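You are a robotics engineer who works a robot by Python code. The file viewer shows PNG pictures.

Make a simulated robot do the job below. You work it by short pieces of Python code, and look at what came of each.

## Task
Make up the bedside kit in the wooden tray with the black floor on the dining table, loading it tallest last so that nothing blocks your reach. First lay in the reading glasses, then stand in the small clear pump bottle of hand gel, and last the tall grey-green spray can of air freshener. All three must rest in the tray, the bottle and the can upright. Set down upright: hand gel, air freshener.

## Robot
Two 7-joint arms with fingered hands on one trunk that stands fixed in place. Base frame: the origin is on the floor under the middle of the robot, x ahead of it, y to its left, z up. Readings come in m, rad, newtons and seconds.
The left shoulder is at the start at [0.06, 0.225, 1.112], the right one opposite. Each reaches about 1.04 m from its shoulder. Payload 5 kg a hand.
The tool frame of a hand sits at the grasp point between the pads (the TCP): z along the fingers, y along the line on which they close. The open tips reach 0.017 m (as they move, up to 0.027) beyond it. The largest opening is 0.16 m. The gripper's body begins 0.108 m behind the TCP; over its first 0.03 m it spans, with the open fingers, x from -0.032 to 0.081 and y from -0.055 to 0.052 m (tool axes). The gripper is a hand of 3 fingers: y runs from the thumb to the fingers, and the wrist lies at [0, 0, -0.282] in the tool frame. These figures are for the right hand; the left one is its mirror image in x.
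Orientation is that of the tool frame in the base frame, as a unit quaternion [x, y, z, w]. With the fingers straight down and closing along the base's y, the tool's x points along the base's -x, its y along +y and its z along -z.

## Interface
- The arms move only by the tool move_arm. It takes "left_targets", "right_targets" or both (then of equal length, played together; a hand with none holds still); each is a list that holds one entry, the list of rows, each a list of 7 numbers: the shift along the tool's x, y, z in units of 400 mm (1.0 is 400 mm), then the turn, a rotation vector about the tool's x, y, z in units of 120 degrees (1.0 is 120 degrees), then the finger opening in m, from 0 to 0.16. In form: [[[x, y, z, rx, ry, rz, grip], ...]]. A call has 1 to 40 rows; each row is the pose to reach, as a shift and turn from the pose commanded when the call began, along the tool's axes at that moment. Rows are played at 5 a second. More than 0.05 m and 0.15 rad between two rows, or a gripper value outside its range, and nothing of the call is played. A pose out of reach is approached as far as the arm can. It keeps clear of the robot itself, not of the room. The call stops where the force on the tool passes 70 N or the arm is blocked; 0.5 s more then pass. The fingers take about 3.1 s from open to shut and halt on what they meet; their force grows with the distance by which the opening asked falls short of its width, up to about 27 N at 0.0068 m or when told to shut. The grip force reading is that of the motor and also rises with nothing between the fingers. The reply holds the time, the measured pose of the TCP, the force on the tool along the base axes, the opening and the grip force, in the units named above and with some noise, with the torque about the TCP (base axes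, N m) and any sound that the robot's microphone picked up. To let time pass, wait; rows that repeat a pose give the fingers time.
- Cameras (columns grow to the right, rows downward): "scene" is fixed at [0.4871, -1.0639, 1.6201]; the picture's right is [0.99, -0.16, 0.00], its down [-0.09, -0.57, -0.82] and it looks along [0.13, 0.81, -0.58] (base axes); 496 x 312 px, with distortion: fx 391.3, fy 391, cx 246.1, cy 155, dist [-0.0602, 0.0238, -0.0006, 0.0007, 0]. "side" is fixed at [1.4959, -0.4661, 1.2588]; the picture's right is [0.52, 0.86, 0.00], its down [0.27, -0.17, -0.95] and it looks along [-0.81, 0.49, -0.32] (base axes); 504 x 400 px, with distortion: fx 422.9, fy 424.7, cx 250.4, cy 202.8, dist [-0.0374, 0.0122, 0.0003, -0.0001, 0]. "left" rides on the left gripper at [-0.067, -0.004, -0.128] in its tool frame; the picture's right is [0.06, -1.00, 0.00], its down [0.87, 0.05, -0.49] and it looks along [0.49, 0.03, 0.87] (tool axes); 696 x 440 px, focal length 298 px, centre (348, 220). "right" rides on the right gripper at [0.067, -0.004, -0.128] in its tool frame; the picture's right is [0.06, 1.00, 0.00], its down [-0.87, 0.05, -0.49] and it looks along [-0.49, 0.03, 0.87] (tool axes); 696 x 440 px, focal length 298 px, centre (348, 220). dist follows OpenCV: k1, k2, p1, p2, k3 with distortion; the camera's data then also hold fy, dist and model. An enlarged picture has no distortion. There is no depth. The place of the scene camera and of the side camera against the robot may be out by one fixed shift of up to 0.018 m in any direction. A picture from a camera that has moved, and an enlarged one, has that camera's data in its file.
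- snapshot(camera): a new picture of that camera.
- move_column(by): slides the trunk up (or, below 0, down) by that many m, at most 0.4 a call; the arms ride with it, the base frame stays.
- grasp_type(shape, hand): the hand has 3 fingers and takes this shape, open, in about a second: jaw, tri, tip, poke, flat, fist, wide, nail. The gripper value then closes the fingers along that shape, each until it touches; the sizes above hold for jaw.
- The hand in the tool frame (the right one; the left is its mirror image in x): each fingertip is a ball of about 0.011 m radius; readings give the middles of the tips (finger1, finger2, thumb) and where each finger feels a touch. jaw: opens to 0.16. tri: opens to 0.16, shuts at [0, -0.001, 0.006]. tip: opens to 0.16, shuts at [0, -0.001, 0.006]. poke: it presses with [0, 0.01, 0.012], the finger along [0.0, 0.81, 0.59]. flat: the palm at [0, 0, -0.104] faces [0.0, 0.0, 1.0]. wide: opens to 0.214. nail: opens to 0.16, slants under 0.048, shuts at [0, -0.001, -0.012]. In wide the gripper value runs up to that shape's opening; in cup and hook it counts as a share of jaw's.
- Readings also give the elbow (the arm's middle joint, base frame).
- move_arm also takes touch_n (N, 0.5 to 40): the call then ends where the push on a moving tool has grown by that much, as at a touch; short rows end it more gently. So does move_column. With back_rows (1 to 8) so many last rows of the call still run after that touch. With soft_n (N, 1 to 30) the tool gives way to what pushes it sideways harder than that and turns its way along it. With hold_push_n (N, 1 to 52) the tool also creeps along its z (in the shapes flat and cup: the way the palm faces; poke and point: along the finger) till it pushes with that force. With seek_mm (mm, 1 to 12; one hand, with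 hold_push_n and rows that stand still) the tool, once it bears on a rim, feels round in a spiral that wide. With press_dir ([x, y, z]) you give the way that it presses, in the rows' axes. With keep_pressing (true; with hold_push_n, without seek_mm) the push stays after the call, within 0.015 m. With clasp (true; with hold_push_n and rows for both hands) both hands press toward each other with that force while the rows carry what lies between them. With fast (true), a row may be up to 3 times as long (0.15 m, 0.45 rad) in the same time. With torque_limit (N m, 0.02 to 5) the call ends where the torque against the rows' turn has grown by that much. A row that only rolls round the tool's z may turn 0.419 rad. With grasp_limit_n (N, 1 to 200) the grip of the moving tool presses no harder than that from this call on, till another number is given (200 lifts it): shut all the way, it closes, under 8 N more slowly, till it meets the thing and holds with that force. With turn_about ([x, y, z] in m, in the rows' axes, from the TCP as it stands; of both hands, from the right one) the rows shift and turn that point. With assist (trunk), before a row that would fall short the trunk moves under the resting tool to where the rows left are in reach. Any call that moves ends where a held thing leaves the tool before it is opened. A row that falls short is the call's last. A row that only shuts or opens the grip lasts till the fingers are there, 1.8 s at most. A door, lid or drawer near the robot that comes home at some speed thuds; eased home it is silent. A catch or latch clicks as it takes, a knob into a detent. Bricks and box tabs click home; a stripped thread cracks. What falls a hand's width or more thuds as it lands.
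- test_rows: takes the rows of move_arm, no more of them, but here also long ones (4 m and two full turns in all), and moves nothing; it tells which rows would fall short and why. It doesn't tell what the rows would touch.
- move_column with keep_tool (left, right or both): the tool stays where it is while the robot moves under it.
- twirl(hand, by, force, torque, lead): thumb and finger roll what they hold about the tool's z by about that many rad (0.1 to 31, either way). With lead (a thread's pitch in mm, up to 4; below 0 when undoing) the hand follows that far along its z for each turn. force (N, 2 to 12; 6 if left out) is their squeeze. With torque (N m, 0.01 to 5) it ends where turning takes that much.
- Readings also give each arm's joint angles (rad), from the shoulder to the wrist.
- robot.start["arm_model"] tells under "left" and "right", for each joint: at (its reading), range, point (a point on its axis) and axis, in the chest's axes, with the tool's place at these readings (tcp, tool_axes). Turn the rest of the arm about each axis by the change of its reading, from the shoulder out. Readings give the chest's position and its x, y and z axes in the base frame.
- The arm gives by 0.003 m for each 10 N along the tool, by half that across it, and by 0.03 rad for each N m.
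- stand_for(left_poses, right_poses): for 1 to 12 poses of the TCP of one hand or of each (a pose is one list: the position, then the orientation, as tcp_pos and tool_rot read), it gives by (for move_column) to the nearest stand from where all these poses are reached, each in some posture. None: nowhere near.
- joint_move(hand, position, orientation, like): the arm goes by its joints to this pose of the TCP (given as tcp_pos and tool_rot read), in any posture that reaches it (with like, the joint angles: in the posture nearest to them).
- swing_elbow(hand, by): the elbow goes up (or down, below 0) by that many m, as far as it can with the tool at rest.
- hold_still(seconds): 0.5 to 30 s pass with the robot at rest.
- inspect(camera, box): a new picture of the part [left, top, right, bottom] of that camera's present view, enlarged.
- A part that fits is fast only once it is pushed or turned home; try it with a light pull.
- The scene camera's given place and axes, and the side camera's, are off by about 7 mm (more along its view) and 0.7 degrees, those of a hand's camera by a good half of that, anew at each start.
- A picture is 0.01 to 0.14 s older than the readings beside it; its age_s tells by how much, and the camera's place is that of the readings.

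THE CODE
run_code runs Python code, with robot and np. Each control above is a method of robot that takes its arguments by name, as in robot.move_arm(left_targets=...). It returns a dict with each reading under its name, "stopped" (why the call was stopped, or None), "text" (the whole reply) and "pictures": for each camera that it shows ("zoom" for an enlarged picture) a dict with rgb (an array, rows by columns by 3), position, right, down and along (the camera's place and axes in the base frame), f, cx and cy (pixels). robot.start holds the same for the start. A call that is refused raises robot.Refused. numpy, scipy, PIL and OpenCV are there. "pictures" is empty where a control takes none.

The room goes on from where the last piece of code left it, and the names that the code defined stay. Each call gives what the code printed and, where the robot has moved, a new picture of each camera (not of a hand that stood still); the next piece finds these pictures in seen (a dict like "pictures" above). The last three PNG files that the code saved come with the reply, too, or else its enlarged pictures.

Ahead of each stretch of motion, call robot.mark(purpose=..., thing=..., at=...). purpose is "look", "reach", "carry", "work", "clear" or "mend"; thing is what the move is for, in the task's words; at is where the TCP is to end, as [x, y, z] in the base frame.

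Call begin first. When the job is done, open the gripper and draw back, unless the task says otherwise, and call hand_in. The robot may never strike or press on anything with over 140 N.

Request:
begin()

```text
The code runs in /workdir/runs/start0.
clock: 0.0
left_tcp_pos: [0.6694, 0.3355, 1.0679]
left_tool_rot: [0.0, 1.0, 0.0, 0.0]
left_force: [1.3, -0.8, -0.1]
left_wrist_torque: [0.01, 0.03, 0.01]
left_grip_width: 0.1599
left_grip_force: 0.1
left_shape: jaw
left_fingertips: [[-0.0155, 0.0914, 0.0056], [0.015, 0.0902, 0.006], [-0.0003, -0.0923, 0.0048]]
left_joint angles: [-0.045, 0.604, -0.145, 1.23, -0.731, 1.545, 1.119]
left_elbow: [0.3194, 0.3277, 1.4015]
right_tcp_pos: [0.5011, -0.1741, 1.159]
right_tool_rot: [0.0, 1.0, 0.001, -0.001]
right_force: [-0.6, -0.4, -0.6]
right_wrist_torque: [-0.01, 0.0, 0.0]
right_grip_width: 0.1599
right_grip_force: 0.0
right_shape: jaw
right_fingertips: [[0.0146, 0.0907, 0.0064], [-0.0158, 0.0902, 0.0066], [0.0009, -0.0912, 0.0053]]
right_joint angles: [-0.312, 0.225, 0.038, 1.724, -0.817, 1.588, -1.585]
right_elbow: [0.178, -0.3182, 1.4844]
trunk travel left (down, up): [-0.5, 0.09]
chest position: [-0.0014, 0.0009, 1.116]
chest axes: [[1.0, 0.0002, 0.0002], [-0.0002, 1.0, -0.0006], [-0.0002, 0.0006, 1.0]]
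at 0 s; pictures: scene, right, left, side
```

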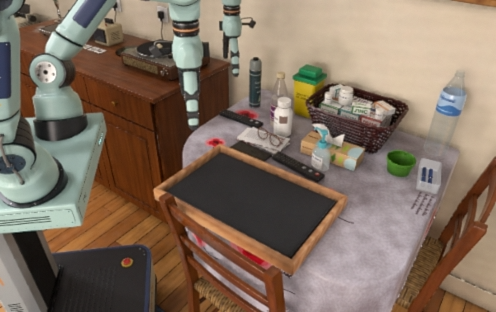

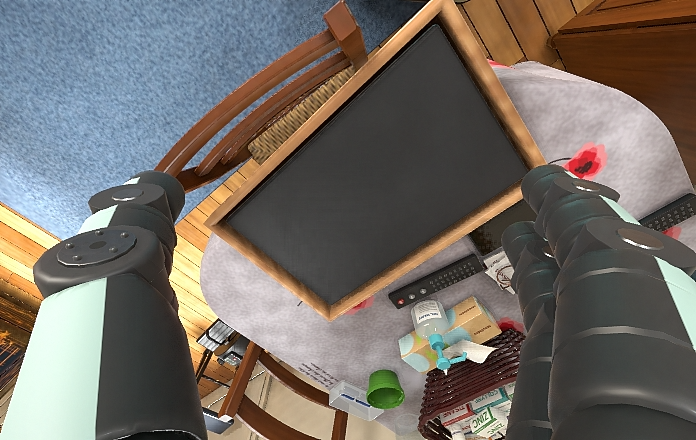

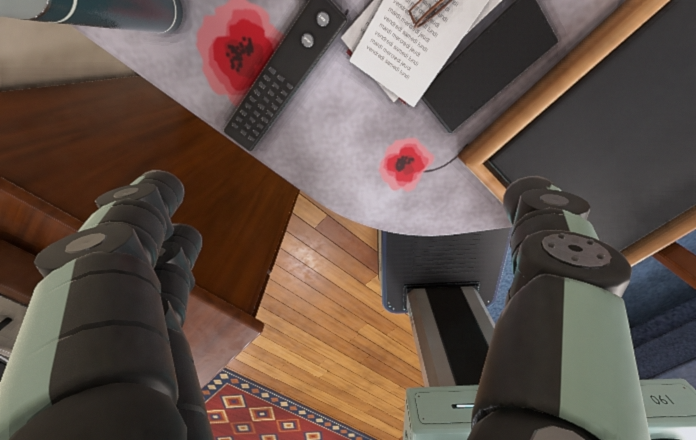

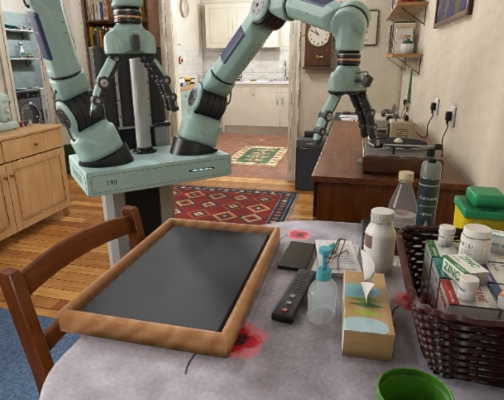

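```python
import numpy as np, cv2
from PIL import Image
print(robot.start.keys())
for k,v in robot.start['pictures'].items():
    print(k,{a:(b if a!='rgb' else b.shape) for a,b in v.items()})
print(robot.start['arm_model'])
S0=robot.start['pictures']
z1=robot.inspect(camera='scene',box=[210,45,370,175])
z2=robot.inspect(camera='side',box=[280,135,470,335])
print(z1['text'])
print({a:(b if a!='rgb' else b.shape) for a,b in z1['pictures']['zoom'].items()})
```

```text
dict_keys(['stopped', 'text', 'clock', 'left_tcp_pos', 'left_tool_rot', 'left_force', 'left_wrist_torque', 'left_grip_width', 'left_grip_force', 'left_shape', 'left_fingertips', 'left_joint angles', 'left_elbow', 'right_tcp_pos', 'right_tool_rot', 'right_force', 'right_wrist_torque', 'right_grip_width', 'right_grip_force', 'right_shape', 'right_fingertips', 'right_joint angles', 'right_elbow', 'trunk travel left (down, up)', 'chest position', 'chest axes', 'pictures', 'arm_model'])
scene {'position': array([ 0.4871, -1.0639,  1.6201]), 'right': array([ 0.9867, -0.1626,  0.    ]), 'down': array([-0.094 , -0.5704, -0.8159]), 'along': array([ 0.1327,  0.8051, -0.5781]), 'f': 391.3, 'cx': 246.1, 'cy': 155.0, 'fy': 391.0, 'dist': array([-0.0602,  0.0238, -0.0006,  0.0007,  0.    ]), 'model': 'radial', 'age_s': 0.111, 'rgb': (312, 496, 3)}
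right {'position': array([ 0.4352, -0.1775,  1.2869]), 'right': array([-6.100e-02,  9.982e-01, -8.000e-04]), 'down': array([0.8696, 0.0536, 0.4908]), 'along': array([ 0.4899,  0.0293, -0.8713]), 'f': 298.0, 'cx': 348.0, 'cy': 220.0, 'age_s': 0.14, 'rgb': (440, 696, 3)}
left {'position': array([0.7369, 0.3321, 1.1944]), 'right': array([-0.0604, -0.9982,  0.0013]), 'down': array([-0.8695,  0.0533,  0.491 ]), 'along': array([-0.4902,  0.0285, -0.8711]), 'f': 298.0, 'cx': 348.0, 'cy': 220.0, 'age_s': 0.106, 'rgb': (440, 696, 3)}
side {'position': array([ 1.4959, -0.4661,  1.2588]), 'right': array([0.5179, 0.8554, 0.    ]), 'down': array([ 0.2739, -0.1658, -0.9473]), 'along': array([-0.8104,  0.4906, -0.3202]), 'f': 422.9, 'cx': 250.4, 'cy': 202.8, 'fy': 424.7, 'dist': array([-0.0374,  0.0122,  0.0003, -0.0001,  0.    ]), 'model': 'radial', 'age_s': 0.141, 'rgb': (400, 504, 3)}
{'left': {'at': [-0.04608, 0.60319, -0.14416, 1.22958, -0.73147, 1.54462, 1.11911], 'range': [[-2.25147, 2.25147], [-1.46608, 2.05949], [-2.56563, 2.56563], [0.03491, 2.56563], [-2.86234, 2.86234], [-2.86234, 2.86234], [-3.00197, 3.00197]], 'point': [[0.0602, 0.1657, -0.1642], [0.0602, 0.2242, -0.0037], [0.1285, 0.2552, 0.0906], [0.3199, 0.324, 0.2887], [0.4389, 0.3345, 0.2942], [0.6702, 0.3342, 0.2294], [0.6702, 0.3343, 0.1594]], 'axis': [[0.0002, 0.3423, 0.9396], [0.0459, 0.9386, -0.342], [-0.5669, -0.2574, -0.7826], [-0.0728, 0.9619, -0.2637], [-0.963, 0.0011, 0.2696], [-0.3784, 0.7786, 0.5006], [-0.0002, -0.0006, 1.0]], 'slides': [False, False, False, False, False, False, False], 'tcp': [0.6703, 0.3344, -0.0523], 'tool_axes': [[-1.0, -0.0004, -0.0002], [-0.0004, 1.0, 0.0007], [0.0002, 0.0006, -1.0]]}, 'right': {'at': [-0.31259, 0.22515, 0.03857, 1.72439, -0.81699, 1.58842, -1.58441], 'range': [[-2.25147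, 2.25147], [-1.46608, 2.05949], [-2.56563, 2.56563], [0.03491, 2.56563], [-2.86234, 2.86234], [-2.86234, 2.86234], [-3.00197, 3.00197]], 'point': [[0.0602, -0.1668, -0.1644], [0.0602, -0.2255, -0.004], [0.0859, -0.2581, 0.1092], [0.1812, -0.3188, 0.3695], [0.2934, -0.2783, 0.3783], [0.5029, -0.1753, 0.3214], [0.5028, -0.1752, 0.2514]], 'axis': [[-0.0002, 0.3435, -0.9392], [-0.3074, 0.8937, 0.3269], [0.2126, -0.2703, 0.939], [-0.3429, 0.8792, 0.3308], [0.8717, 0.4291, -0.2368], [0.0118, 0.8665, -0.4991], [-0.0003, 0.0013, -1.0]], 'slides': [False, False, False, False, False, False, False], 'tcp': [0.5028, -0.1749, 0.0397], 'tool_axes': [[-1.0, 0.0001, 0.0003], [0.0001, 1.0, 0.0013], [-0.0003, 0.0013, -1.0]]}}
2.37 times; it has an f, cx and cy of its own
{'position': array([ 0.4871, -1.0639,  1.6201]), 'right': array([ 0.9867, -0.1626,  0.    ]), 'down': array([-0.094 , -0.5704, -0.8159]), 'along': array([ 0.1327,  0.8051, -0.5781]), 'f': 929.2, 'cx': 142.6, 'cy': 263.7, 'age_s': 0.111, 'rgb': (312, 496, 3)}
at 0 s; pictures: 002_zoom.png, 003_zoom.png
```

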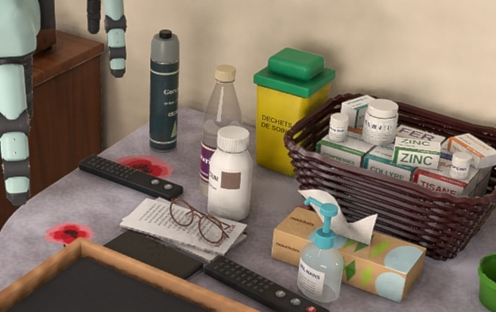

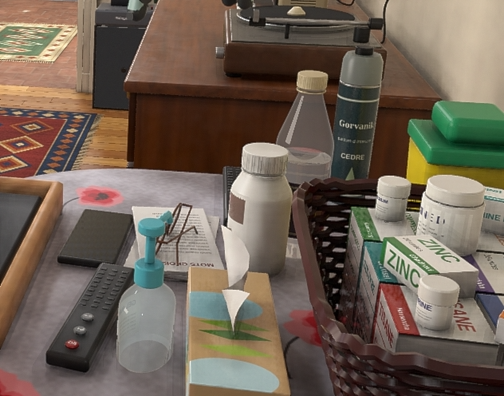

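```python
from scipy.spatial.transform import Rotation as R
def ray(c,u,v):
    f=c['f'];fy=c.get('fy',f)
    if 'dist' in c and c['dist'] is not None:
        K=np.array([[f,0,c['cx']],[0,fy,c['cy']],[0,0,1.]])
        x,y=cv2.undistortPoints(np.array([[[u,v]]],float),K,np.array(c['dist'],float))[0,0]
    else:
        x,y=(u-c['cx'])/f,(v-c['cy'])/fy
    d=x*np.array(c['right'])+y*np.array(c['down'])+np.array(c['along'])
    return np.array(c['position'],float),d/np.linalg.norm(d)
def proj(c,P):
    P=np.array(P,float)-c['position']
    x,y,z=P@c['right'],P@c['down'],P@c['along']
    x/=z;y/=z
    if 'dist' in c:
        k1,k2,p1,p2,k3=c['dist'];r2=x*x+y*y
        s=1+k1*r2+k2*r2*r2+k3*r2**3
        x,y=x*s+2*p1*x*y+p2*(r2+2*x*x),y*s+p1*(r2+2*y*y)+2*p2*x*y
    return np.array([c['cx']+c['f']*x,c['cy']+c.get('fy',c['f'])*y])
def tri(*obs):
    A=np.zeros((3,3));b=np.zeros(3);rs=[]
    for c,u,v in obs:
        o,d=ray(c,u,v);M=np.eye(3)-np.outer(d,d);A+=M;b+=M@o;rs.append((o,M))
    P=np.linalg.solve(A,b)
    return P.round(4),[round(float(np.linalg.norm(M@(P-o))),4) for o,M in rs]
def onz(c,u,v,z):
    o,d=ray(c,u,v);return (o+d*(z-o[2])/d[2]).round(4)
def save(c,name,s=2):
    im=Image.fromarray(c['rgb'].astype(np.uint8));im=im.resize((int(im.width*s),int(im.height*s)),Image.LANCZOS);im.save(name)
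def zoom(cam,box):
    return robot.inspect(camera=cam,box=box)['pictures']['zoom']
Z1=z1['pictures']['zoom'];Z2=z2['pictures']['zoom']
Zg1=zoom('scene',[230,110,310,160]);Zg2=zoom('side',[295,220,379,287])
Zg3=zoom('left',[330,0,560,145])
save(Zg1,'a.png');save(Zg2,'b.png');save(Zg3,'c.png',1.5)
```

```text
at 0 s; pictures: a.png, b.png, c.png
```

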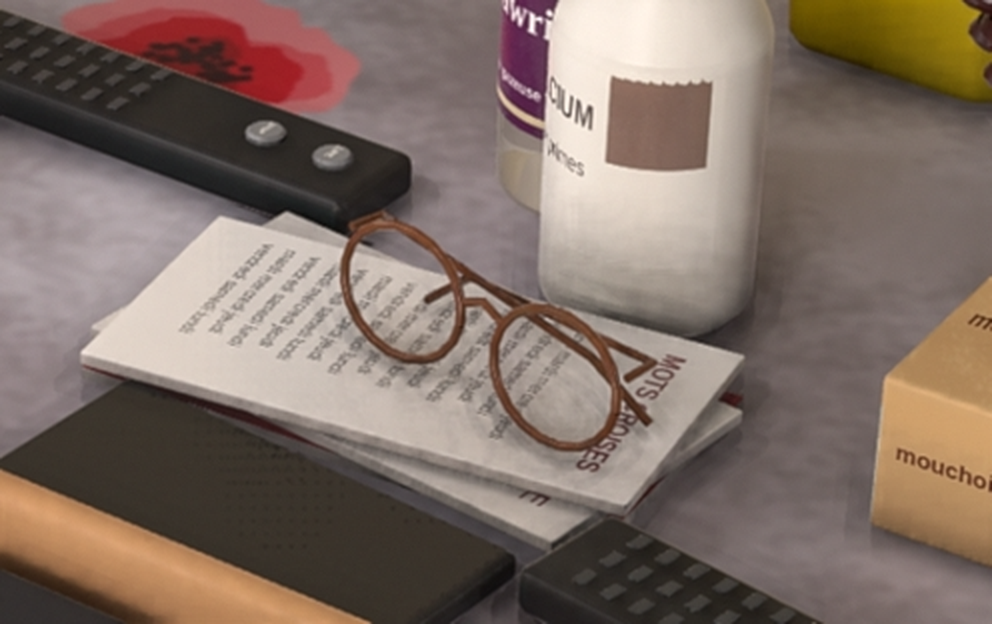

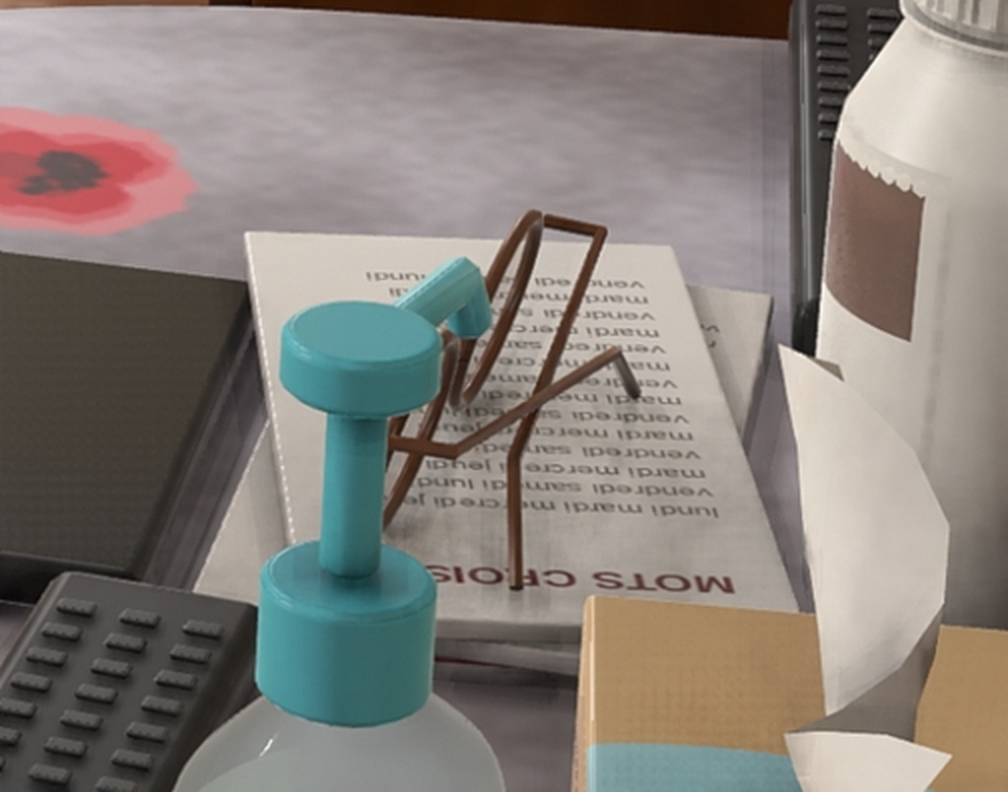

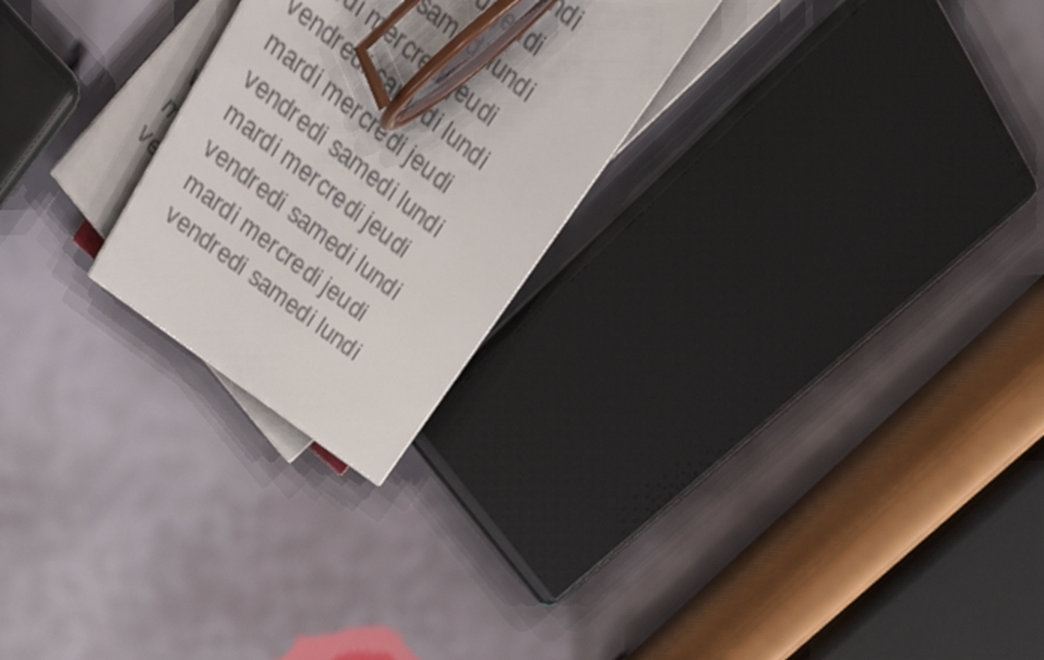

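```python
Zb1=zoom('scene',[280,115,370,175]);Zb2=zoom('side',[280,235,380,330]);Zb3=zoom('right',[370,270,520,400])
save(Zb1,'a.png');save(Zb2,'b.png');save(Zb3,'c.png',1.5)
```

```text
at 0 s; pictures: a.png, b.png, c.png
```

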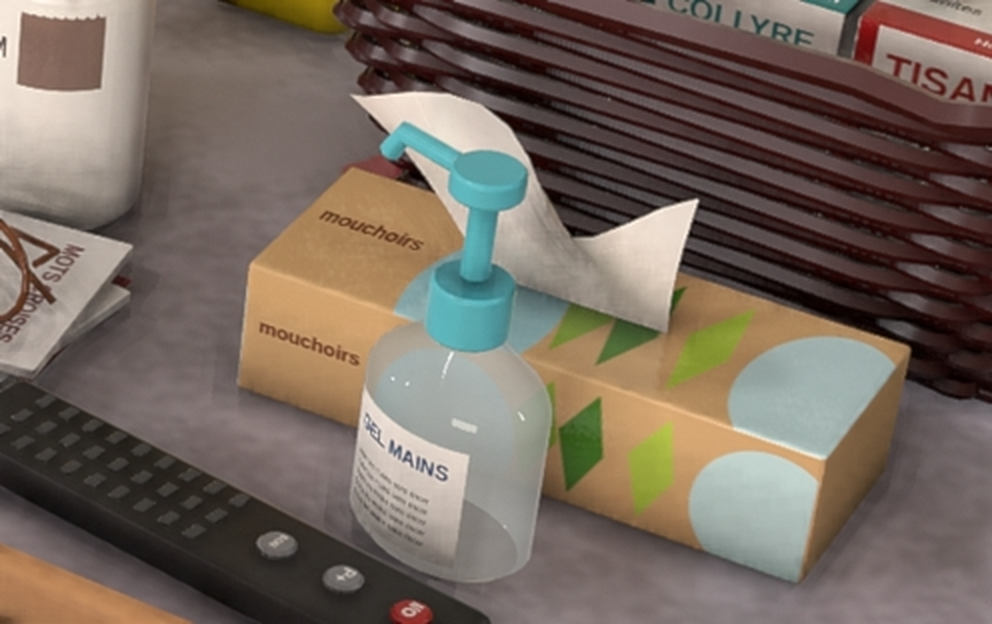

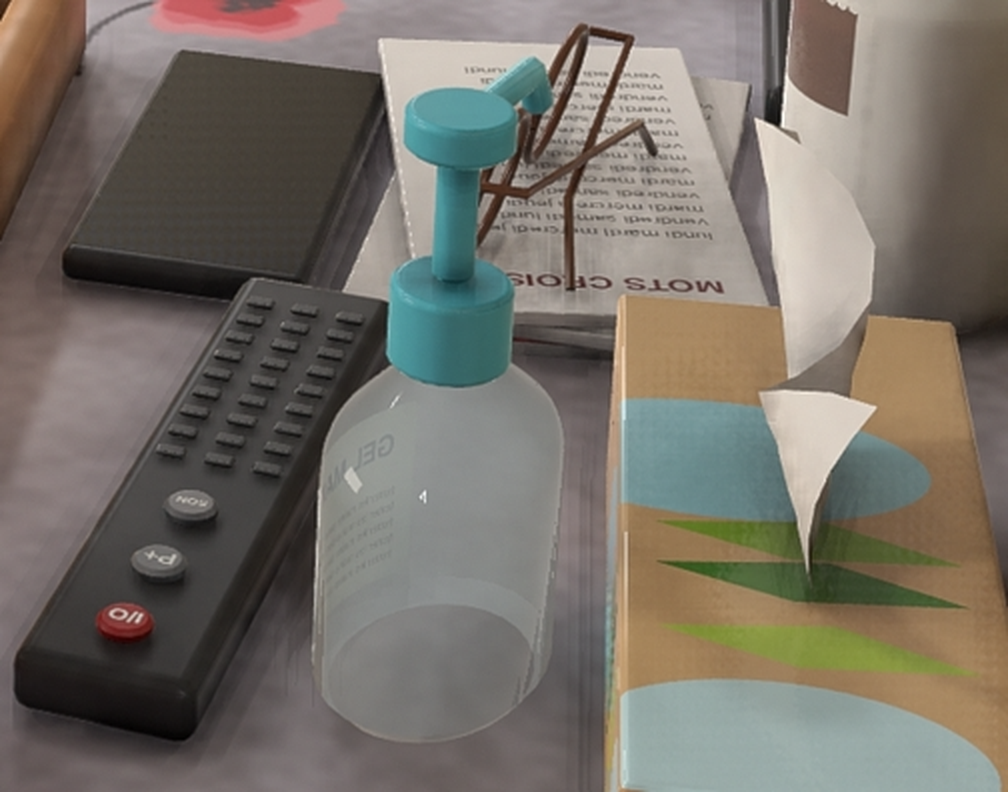

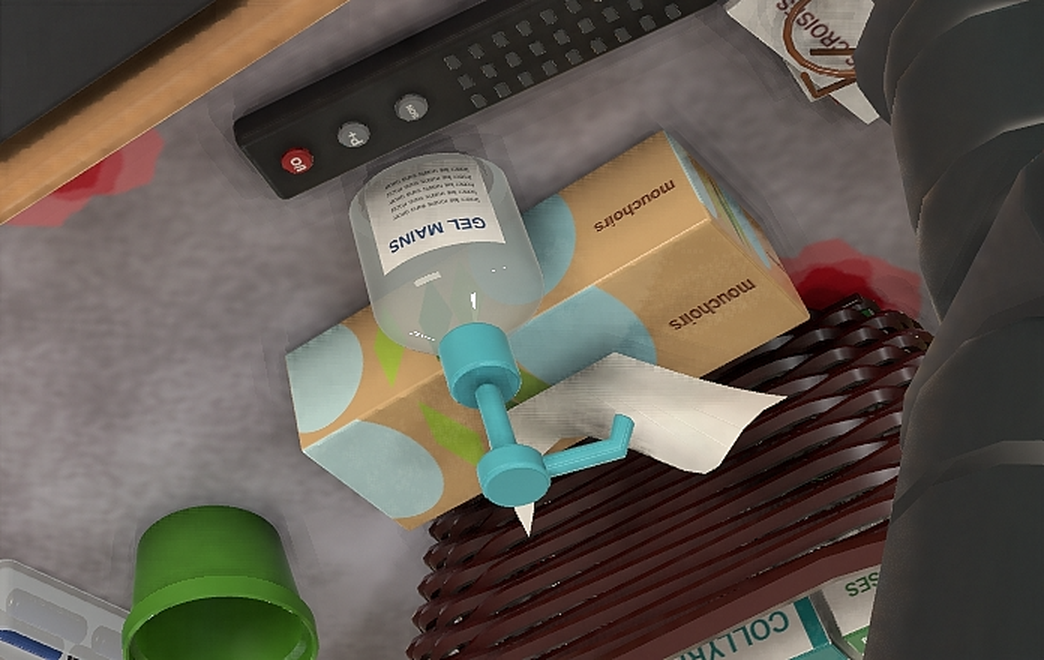

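```python
Zc1=zoom('scene',[215,50,315,145]);Zc2=zoom('side',[345,135,475,280]);Zc3=zoom('left',[0,0,360,180])
save(Zc1,'a.png');save(Zc2,'b.png');save(Zc3,'c.png',1.5)
```

```text
at 0 s; pictures: a.png, b.png, c.png
```

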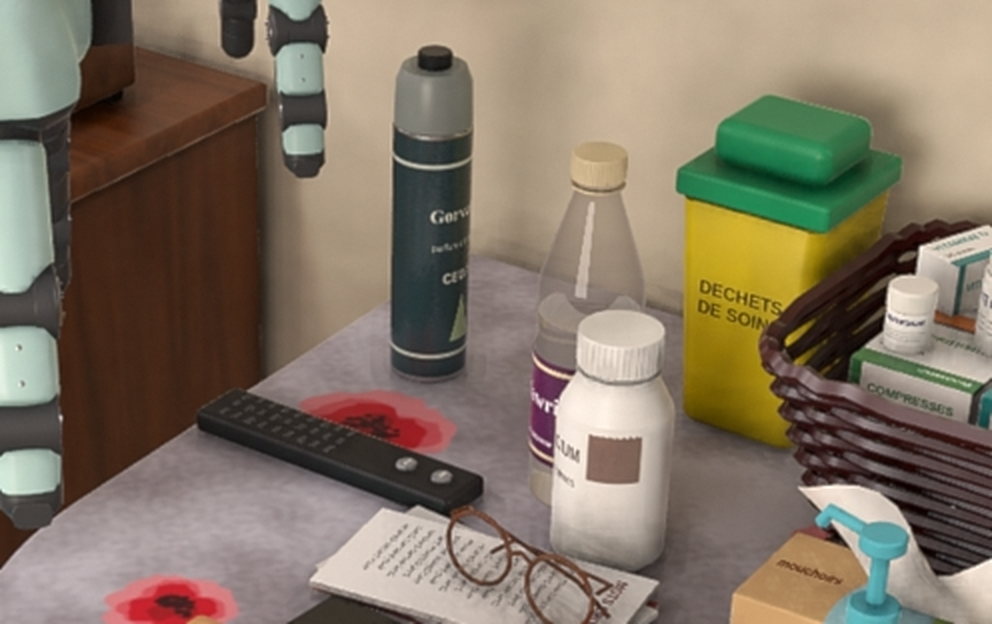

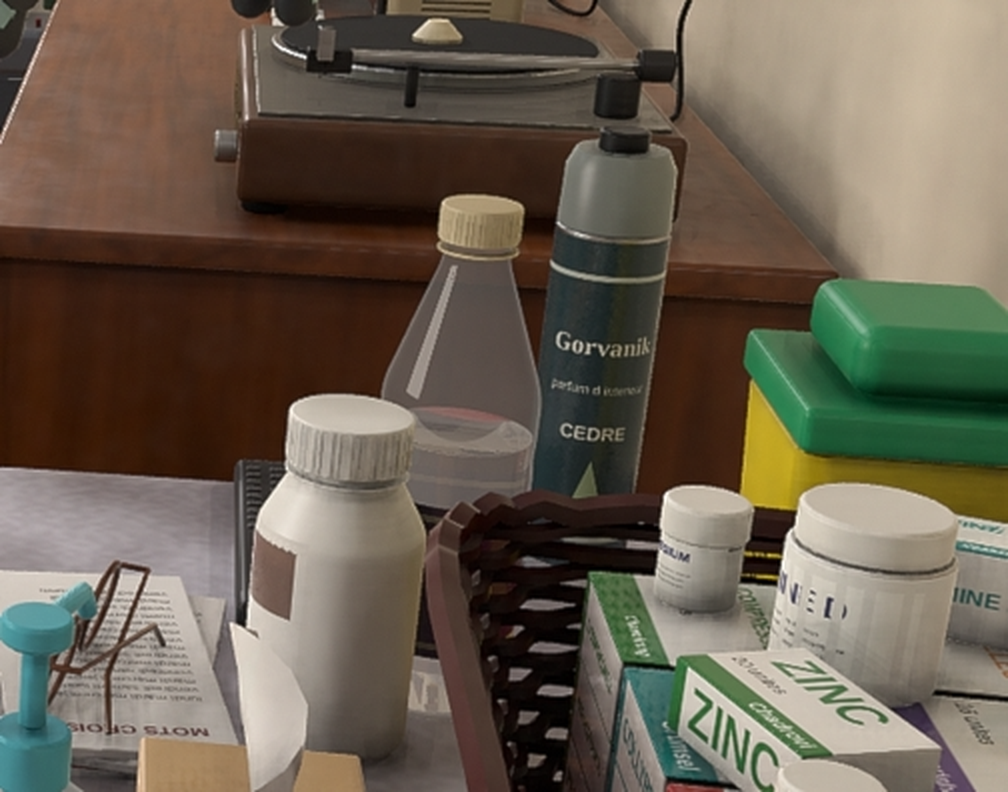

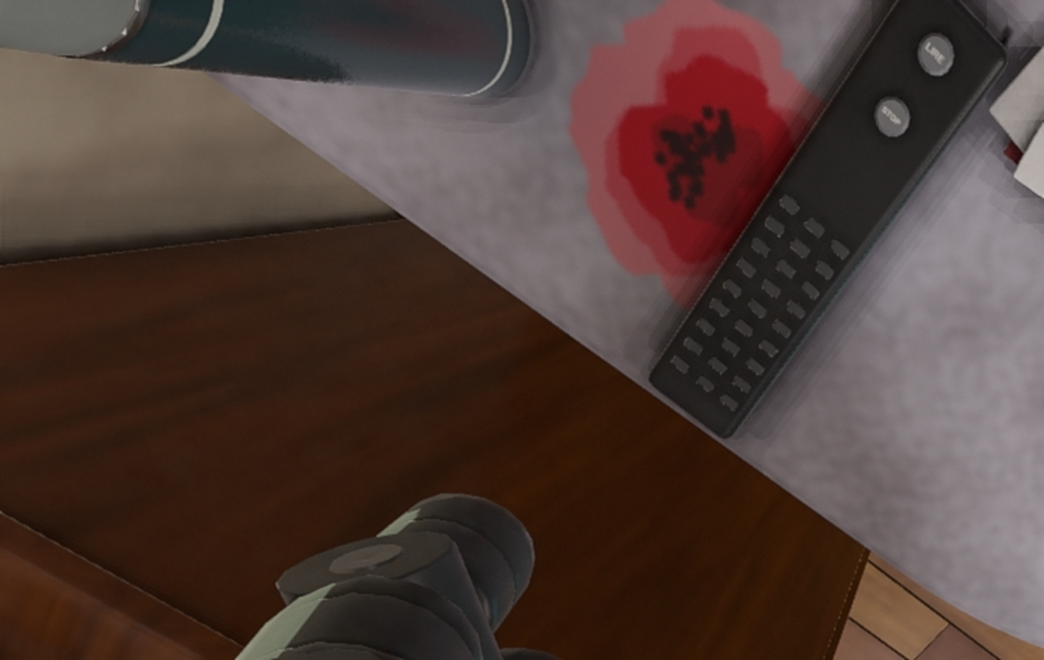

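```python
Zt1=zoom('scene',[140,135,360,285]);Zt2=zoom('side',[40,200,300,380]);Zt3=robot.snapshot(camera='right')['pictures']['right']
save(Zt1,'a.png');save(Zt2,'b.png');save(Zt3,'c.png',1.5)
```

```text
at 0 s; pictures: a.png, b.png, c.png
```

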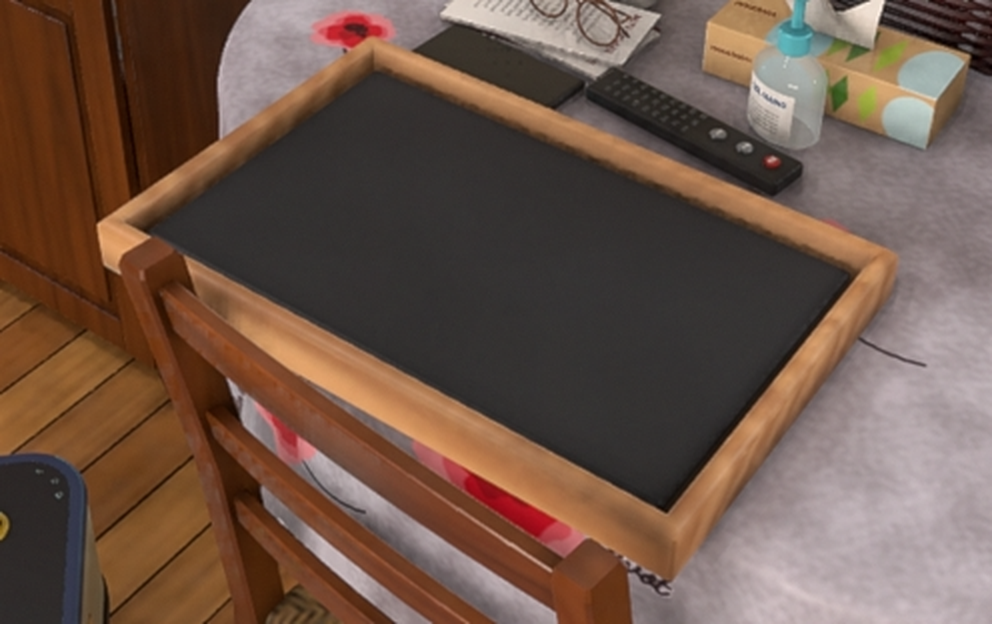

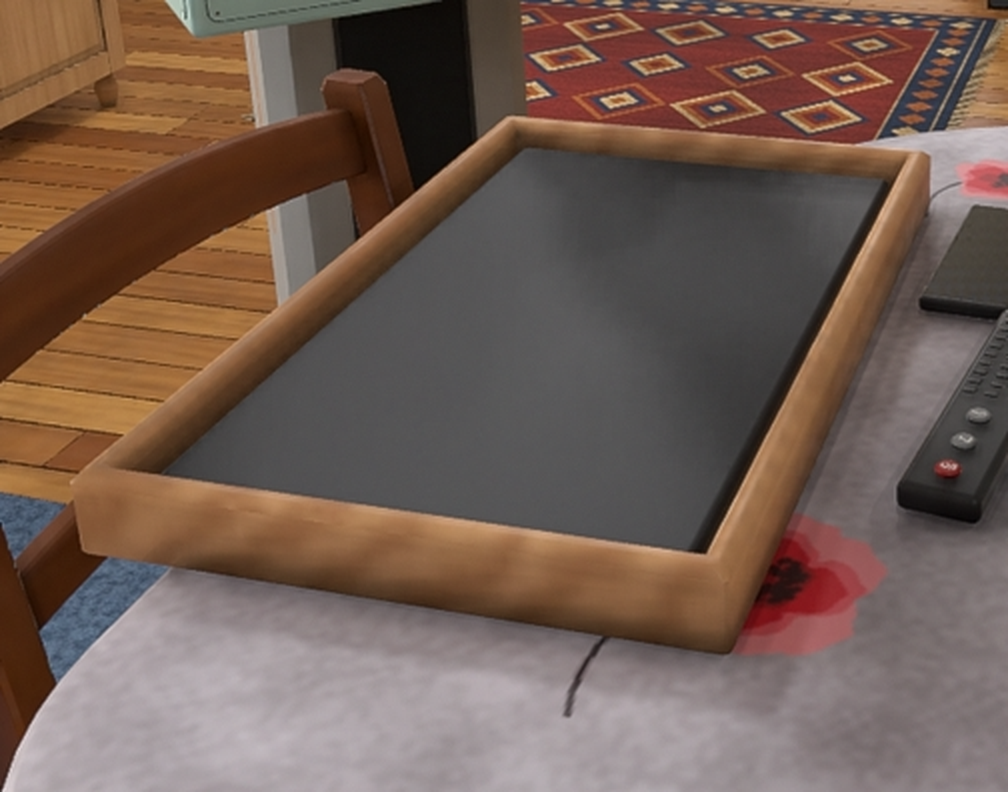

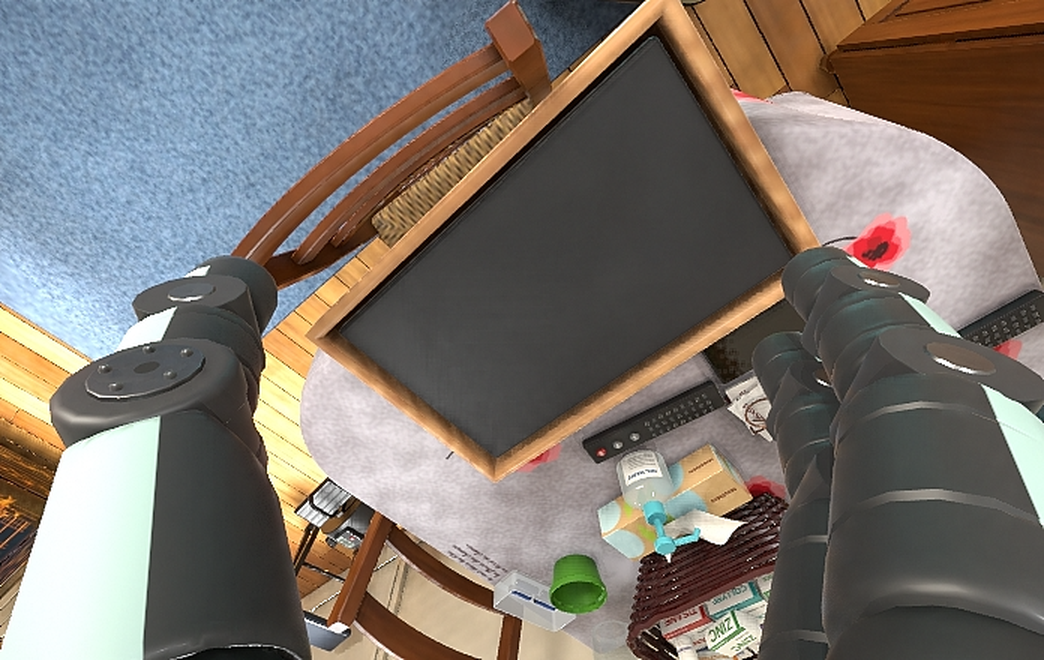

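```python
from scipy.optimize import least_squares
SL=S0['left']
IM={'b1':(Zb1,'scene',2),'b2':(Zb2,'side',2),'b3':(Zb3,'right',1.5),'g1':(Zg1,'scene',2),'g2':(Zg2,'side',2),'g3':(Zg3,'left',1.5),
'c1':(Zc1,'scene',2),'c2':(Zc2,'side',2),'c3':(Zc3,'left',1.5),'t1':(Zt1,'scene',2),'t2':(Zt2,'side',2),'t3':(Zt3,'right',1.5),'L':(SL,'left',1)}
OBS={
'red':[('b1',411,611),('b2',124,619),('b3',297,161)],
'P+':[('b1',343,577),('b2',159,560),('b3',354,136)],
'son':[('b1',277,543),('b2',190,503),('b3',411,108)],
'pump':[('b1',489,167),('b2',460,107),('b3',515,483)],
'tis':[('b1',352,96),('b2',755,118),('b3',786,398)],
'box1':[('b1',250,265),('b2',620,296),('b3',712,219)],
'box2':[('b1',352,168),('b2',954,322),('b3',809,318)],
'box3':[('b1',825,459),('b3',303,449)],
'box3b':[('b1',801,582),('b3',286,355)],
'box1b':[('b1',238,386),('b3',667,131)],
'bk1':[('g1',81,353),('g2',246,233),('g3',381,485)],
'bk2':[('g1',219,216),('g2',671,246),('g3',89,273)],
'hinge':[('g1',383,214),('g2',603,232),('g3',360,50)],
'bk3':[('g1',287,212),('g2',773,295),('g3',52,174)],
'lire':[('g1',332,156),('c3',935,54)],
'stop':[('g1',265,131),('c3',892,117)],
'A':[('t1',98,222),('t2',511,116)],
'B':[('t1',373,38),('t2',928,153),('L',460,155)],
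'C':[('t1',897,254),('t2',724,560),('t3',494,481)],
'D':[('t1',673,520),('t2',73,478),('t3',307,335)],
'stem':[('t1',924,365),('t2',567,715),('t3',446,458)],
'cantop':[('c1',435,51),('c2',626,131)],
'water':[('c1',600,151),('c2',482,203)],
'white':[('c1',622,327),('c2',352,410)],
}
CAMS=['scene','side','left','right']
def adj(c,p):
    c=dict(c);Rm=R.from_rotvec(p[3:6]).as_matrix()
    c['position']=np.array(c['position'])+p[:3]
    for k in('right','down','along'):c[k]=Rm@np.array(c[k])
    return c
def BA(OBS,verbose=True):
    names=list(OBS)
    P0=np.array([tri(*[(IM[i][0],u/IM[i][2],v/IM[i][2]) for i,u,v in OBS[n]])[0] for n in names])
    def res(x):
        cp=x[:24].reshape(4,6);sh=x[24:27];P=x[27:].reshape(-1,3);r=[]
        for j,n in enumerate(CAMS):
            if j<2:r+=list((cp[j,:3]-sh)/0.005)+list(cp[j,3:]/0.008)
            else:r+=list(cp[j,:3]/0.0025)+list(cp[j,3:]/0.0045)
        r+=list(sh/0.008)
        for n,p in zip(names,P):
            for i,u,v in OBS[n]:
                c,cn,s=IM[i];c=adj(c,cp[CAMS.index(cn)])
                d=np.linalg.norm(p-c['position'])
                sig=0.003 if n in 'ABCD' else 0.0007
                r+=list((proj(c,p)-np.array([u,v])/s)/c['f']*d/sig)
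        return np.array(r)
    s=least_squares(res,np.r_[np.zeros(27),P0.ravel()],loss='soft_l1',f_scale=2)
    cp=s.x[:24].reshape(4,6);P=dict(zip(names,s.x[27:].reshape(-1,3)))
    if verbose:
        print(cp.round(4),s.x[24:27].round(4),s.cost)
        for n,p0 in zip(names,P0):
            print(n,P[n].round(4),p0,tri(*[(adj(IM[i][0],cp[CAMS.index(IM[i][1])]),u/IM[i][2],v/IM[i][2]) for i,u,v in OBS[n]])[1])
    return cp,P
CP,PT=BA(OBS)
def C(i): return adj(IM[i][0],CP[CAMS.index(IM[i][1])])
def T(*o): return tri(*[(C(i),u/IM[i][2],v/IM[i][2]) for i,u,v in o])
def OZ(i,u,v,z): return onz(C(i),u/IM[i][2],v/IM[i][2],z)
```

```text
[[ 0.0032  0.004  -0.0019  0.0097 -0.0083  0.0038]
 [ 0.005  -0.002   0.0049 -0.0113  0.0053 -0.0071]
 [-0.0007  0.0007  0.0019  0.0004  0.0012 -0.0006]
 [ 0.0003 -0.0007 -0.0021 -0.0042  0.0045  0.0018]] [0.0034 0.0008 0.0012] 39.21940537325354
red [ 0.9116 -0.0324  0.7905] [ 0.9111 -0.0343  0.7862] [0.0003, 0.0003, 0.0]
P+ [ 0.895  -0.0098  0.7903] [ 0.8943 -0.0118  0.7861] [0.0004, 0.0002, 0.0004]
son [0.878  0.0124 0.7903] [0.8772 0.0103 0.7861] [0.0002, 0.0002, 0.0003]
pump [0.9451 0.0362 0.9204] [0.9438 0.0329 0.9177] [0.0008, 0.0001, 0.0009]
tis [0.9335 0.1488 0.8853] [0.9316 0.1444 0.8833] [0.0025, 0.0022, 0.0028]
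box1 [0.9003 0.1366 0.8237] [0.8987 0.1331 0.8211] [0.0001, 0.0003, 0.0004]
box2 [0.9579 0.1974 0.8233] [0.9558 0.1931 0.8217] [0.0003, 0.0007, 0.0006]
box3 [ 1.0609 -0.0123  0.8238] [ 1.0659 -0.0126  0.8133] [0.0, 0.0]
box3b [ 1.0611 -0.0126  0.7711] [ 1.067  -0.0124  0.7591] [0.0002, 0.0002]
box1b [0.901  0.1373 0.7702] [0.9072 0.1423 0.7553] [0.0007, 0.0007]
bk1 [0.6681 0.2503 0.784 ] [0.6649 0.2466 0.7761] [0.0001, 0.0003, 0.0002]
bk2 [0.7267 0.3309 0.7827] [0.7237 0.3276 0.7754] [0.0002, 0.0001, 0.0003]
hinge [0.7691 0.2661 0.8176] [0.7668 0.2621 0.8105] [0.0002, 0.0002, 0.0001]
bk3 [0.7509 0.3395 0.7772] [0.7482 0.3361 0.7701] [0.0004, 0.0002, 0.0005]
lire [0.7707 0.3596 0.7859] [0.7711 0.3605 0.7634] [0.0001, 0.0001]
stop [0.7506 0.3792 0.7864] [0.7505 0.3811 0.7633] [0.0, 0.0]
A [ 0.355  -0.0534  0.8122] [ 0.3476 -0.0558  0.8025] [0.0015, 0.0015]
B [0.5973 0.1854 0.8057] [0.5946 0.1803 0.7982] [0.0023, 0.0079, 0.0092]
C [ 0.9553 -0.1892  0.8172] [ 0.9556 -0.1911  0.8121] [0.0031, 0.0033, 0.0018]
D [ 0.7204 -0.4221  0.8188] [ 0.7205 -0.4238  0.8107] [0.0044, 0.0035, 0.0021]
stem [ 0.9562 -0.2666  0.773 ] [ 0.9566 -0.2682  0.7668] [0.0, 0.0001, 0.0001]
cantop [0.7963 0.5506 1.0002] [0.7937 0.5332 0.9972] [0.0002, 0.0002]
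water [0.8632 0.3588 1.0053] [0.8601 0.3461 1.0009] [0.0002, 0.0002]
white [0.8643 0.2859 0.9232] [0.8606 0.2765 0.9181] [0.0001, 0.0001]
at 0 s; pictures: none, as the robot has not moved
```

```python
print('floor A',T(('t1',148,231),('t2',526,148),('t3',653,36)))
print('floor B',T(('t1',377,72),('t2',884,180)))
print('floor C',T(('t1',848,272),('t3',497,456)))
print('rimin C',T(('t1',882,257),('t2',706,553)))
print('rimin A',T(('t1',113,221),('t2',514,121)))
# glasses
print('hinge far front',T(('g1',353,226),('g2',545,217),('g3',385,108)))
print('hinge near back',T(('g1',655,362),('g2',457,453)))
print('tip near',T(('g1',648,424),('g2',515,588)))
print('bend near',T(('g1',604,362),('g2',514,457)))
print('tip far',T(('g1',427,301),('g2',638,396)))
print('bend far',T(('g1',466,279),('g2',615,350)))
for n,(u,v) in {'lens1 bottom':(420,361),'lens2 bottom':(572,449)}.items(): print(n,OZ('g1',u,v,0.785))
print('booklet',[OZ('g1',u,v,0.783) for u,v in[(81,353),(219,216),(745,355),(626,506)]])
print('phone',[OZ('b2',u,v,0.781) for u,v in[(178,50),(385,72),(300,275),(63,245)]])
print('remote',[OZ('b2',u,v,0.788) for u,v in[(248,279),(392,298),(197,690),(15,660)]])
# gel bottle
print('nozzle',T(('b1',407,127),('b2',535,62),('b3',624,452)))
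print('nozzle tip',T(('b1',390,155),('b2',540,110),('b3',623,420)))
print('collar top',T(('b1',474,280),('b2',452,277),('b3',486,387)))
for i,pts in {'b2':[(322,690),(350,724),(420,742),(480,732),(530,694),(548,655),(545,620),(500,605),(420,603),(350,637)],'b1':[(351,505),(380,548),(430,574),(480,582),(520,568),(530,545)],'b3':[(349,212),(370,175),(410,155),(460,153),(500,166)]}.items():
    print(i,[OZ(i,u,v,0.773)[:2] for u,v in pts])
print('can base',OZ('c1',428,381,0.771),OZ('c1',392,362,0.771),OZ('c1',466,362,0.771),OZ('c3',531,30,0.771))
print('white base',OZ('c1',608,572,0.771),OZ('c1',552,535,0.771),OZ('c1',665,540,0.771))
def width(i,p1,p2,P):
    c=C(i);s=IM[i][2];d=(np.array(P)-c['position'])@c['along']
    return np.linalg.norm(np.array(p1)-p2)/s/c['f']*d
print('can w',width('c1',(393,200),(472,200),[.796,.55,.9]),width('c2',(543,345),(657,360),[.796,.55,.9]))
print('white w',width('c1',(552,450),(674,450),[.864,.286,.85]),width('c2',(246,600),(420,620),[.864,.286,.85]))
print('water w',width('c2',(382,400),(541,410),[.863,.359,.9]))
print('gel w',width('b1',(360,420),(549,440),[.945,.036,.83]),width('b2',(316,500),(561,510),[.945,.036,.83]),width('b3',(364,280),(535,250),[.945,.036,.83]))
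print('collar w',width('b2',(388,330),(513,330),[.945,.036,.88]),'head w',width('b2',(404,125),(517,125),[.945,.036,.915]))
for nm,i,P0,zs in [('gel','b2',[.945,.036],[.771,.8,.83,.85,.86,.87,.88,.89,.9,.92]),('can','c2',[.7963,.5506],[.85,.9,.93,.95,.97,1.0])]:
    print(nm,[(z,(proj(C(i),P0+[z])*2).round()) for z in zs])
print('chair post',T(('t1',150,250),('t2',353,77),('t3',505,25)))
print('chair post2',T(('t1',590,560),('t3',240,255)))
print('bin top',T(('c1',770,98),('c2',825,282)))
print('sideboard corner',T(('c1',264,86),('c2',836,272)))
```

```text
floor A (array([ 0.3932, -0.0601,  0.8005]), [0.0012, 0.0035, 0.004])
floor B (array([0.5947, 0.1398, 0.7985]), [0.0008, 0.0008])
floor C (array([ 0.9222, -0.1868,  0.7983]), [0.0006, 0.0006])
rimin C (array([ 0.9444, -0.1919,  0.8175]), [0.0016, 0.0016])
rimin A (array([ 0.3667, -0.0553,  0.8127]), [0.001, 0.001])
hinge far front (array([0.7577, 0.2597, 0.8182]), [0.0006, 0.0004, 0.0004])
hinge near back (array([0.835 , 0.1637, 0.8188]), [0.0001, 0.0001])
tip near (array([0.8384, 0.1785, 0.7861]), [0.0002, 0.0002])
bend near (array([0.8252, 0.1881, 0.8059]), [0.0012, 0.0012])
tip far (array([0.7846, 0.2641, 0.7846]), [0.0001, 0.0001])
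bend far (array([0.7934, 0.2471, 0.803 ]), [0.0005, 0.0005])
lens1 bottom [0.775  0.2275 0.785 ]
lens2 bottom [0.812  0.1699 0.785 ]
booklet [array([0.6683, 0.2516, 0.783 ]), array([0.7264, 0.3304, 0.783 ]), array([0.8803, 0.2185, 0.783 ]), array([0.8221, 0.1392, 0.783 ])]
phone [array([0.6325, 0.1927, 0.781 ]), array([0.6844, 0.2393, 0.781 ]), array([0.7821, 0.1253, 0.781 ]), array([0.7286, 0.0781, 0.781 ])]
remote [array([0.7863, 0.1026, 0.788 ]), array([0.8177, 0.1298, 0.788 ]), array([ 0.942 , -0.0334,  0.788 ]), array([ 0.9089, -0.0623,  0.788 ])]
nozzle (array([0.9291, 0.0745, 0.9163]), [0.0007, 0.0004, 0.0005])
nozzle tip (array([0.9271, 0.0786, 0.9027]), [0.0006, 0.0005, 0.0007])
collar top (array([0.9455, 0.0362, 0.8769]), [0.0003, 0.0002, 0.0002])
b2 [array([0.9405, 0.0055]), array([0.955 , 0.0023]), array([0.9694, 0.0115]), array([0.9739, 0.026 ]), array([0.9687, 0.0464]), array([0.9587, 0.0612]), array([0.9469, 0.071 ]), array([0.9358, 0.0662]), array([0.9243, 0.05  ]), array([0.9266, 0.0256])]
b1 [array([0.9184, 0.053 ]), array([0.9209, 0.0266]), array([0.9336, 0.0093]), array([0.9494, 0.0022]), array([0.9659, 0.0079]), array([0.9738, 0.0204])]
b3 [array([0.9588, 0.0018]), array([0.9349, 0.0075]), array([0.9214, 0.0235]), array([0.9186, 0.0459]), array([0.9253, 0.0657])]
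can base [0.7903 0.5182 0.771 ] [0.7699 0.5505 0.771 ] [0.8223 0.5427 0.771 ] [0.79   0.5228 0.771 ]
white base [0.8568 0.2516 0.771 ] [0.8317 0.3003 0.771 ] [0.9018 0.2836 0.771 ]
can w 0.05437345350942404 0.05962377323268101
white w 0.07552619923017516 0.07790782739943225
water w 0.07230474023903045
gel w 0.06583022919930999 0.0585077680560084 0.07465563818500272
collar w 0.029253526586023017 head w 0.02608288401432767
gel [(0.771, array([431., 667.])), (0.8, array([436., 563.])), (0.83, array([441., 454.])), (0.85, array([445., 380.])), (0.86, array([447., 342.])), (0.87, array([449., 304.])), (0.88, array([451., 266.])), (0.89, array([452., 227.])), (0.9, array([454., 188.])), (0.92, array([458., 110.]))]
can [(0.85, array([590., 411.])), (0.9, array([602., 320.])), (0.93, array([609., 264.])), (0.95, array([614., 227.])), (0.97, array([619., 189.])), (1.0, array([626., 131.]))]
chair post (array([ 0.4035, -0.1894,  0.8883]), [0.002, 0.0049, 0.0062])
chair post2 (array([ 0.6359, -0.4643,  0.8427]), [0.0228, 0.0228])
bin top (array([0.9885, 0.4213, 0.998 ]), [0.0089, 0.0089])
sideboard corner (array([0.7214, 0.8872, 0.8511]), [0.0015, 0.0015])
at 0 s; pictures: none, as the robot has not moved
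```

```python
Zh1=zoom('side',[70,0,230,127]);Zh2=zoom('side',[270,0,450,170]);Zh3=zoom('scene',[130,0,290,140])
save(Zh1,'a.png');save(Zh2,'b.png');save(Zh3,'c.png',2)
print('table edge',[OZ('t3',u,v,0.771)[:2] for u,v in[(740,100),(800,100),(900,125),(970,165),(1010,220),(318,355),(300,410)]])
print('table edge side',[OZ('t2',u,v,0.771)[:2] for u,v in[(168,572),(100,635),(40,705),(930,130)]])
print('table edge left',[OZ('L',u,v,0.771)[:2] for u,v in[(80,30),(300,190),(380,228),(440,236),(500,228)]])
print('tray',[OZ('t1',u,v,0.816)[:2] for u,v in[(98,222),(373,38),(897,254),(673,520)]])
print('sideboard',[OZ('L',u,v,0.851)[:2] for u,v in[(262,322),(0,178)]],[OZ('c1',u,v,0.851)[:2] for u,v in[(264,86),(75,190)]])
```

```text
table edge [array([0.4386, 0.0425]), array([0.4347, 0.1035]), array([0.4509, 0.2159]), array([0.4846, 0.3102]), array([0.5399, 0.3889]), array([ 0.7783, -0.4373]), array([ 0.8765, -0.4789])]
table edge side [array([ 0.7551, -0.3922]), array([ 0.7878, -0.4287]), array([ 0.8238, -0.4589]), array([0.4726, 0.2684])]
table edge left [array([0.7785, 0.6532]), array([0.5542, 0.4181]), array([0.4777, 0.2948]), array([0.4556, 0.1936]), array([0.4654, 0.0952])]
tray [array([ 0.356 , -0.0606]), array([0.5947, 0.1681]), array([ 0.9575, -0.191 ]), array([ 0.7231, -0.4132])]
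sideboard [array([0.3571, 0.4978]), array([0.627 , 0.7685])] [array([0.7208, 0.8835]), array([0.5581, 0.7011])]
at 0 s; pictures: a.png, b.png, c.png
```

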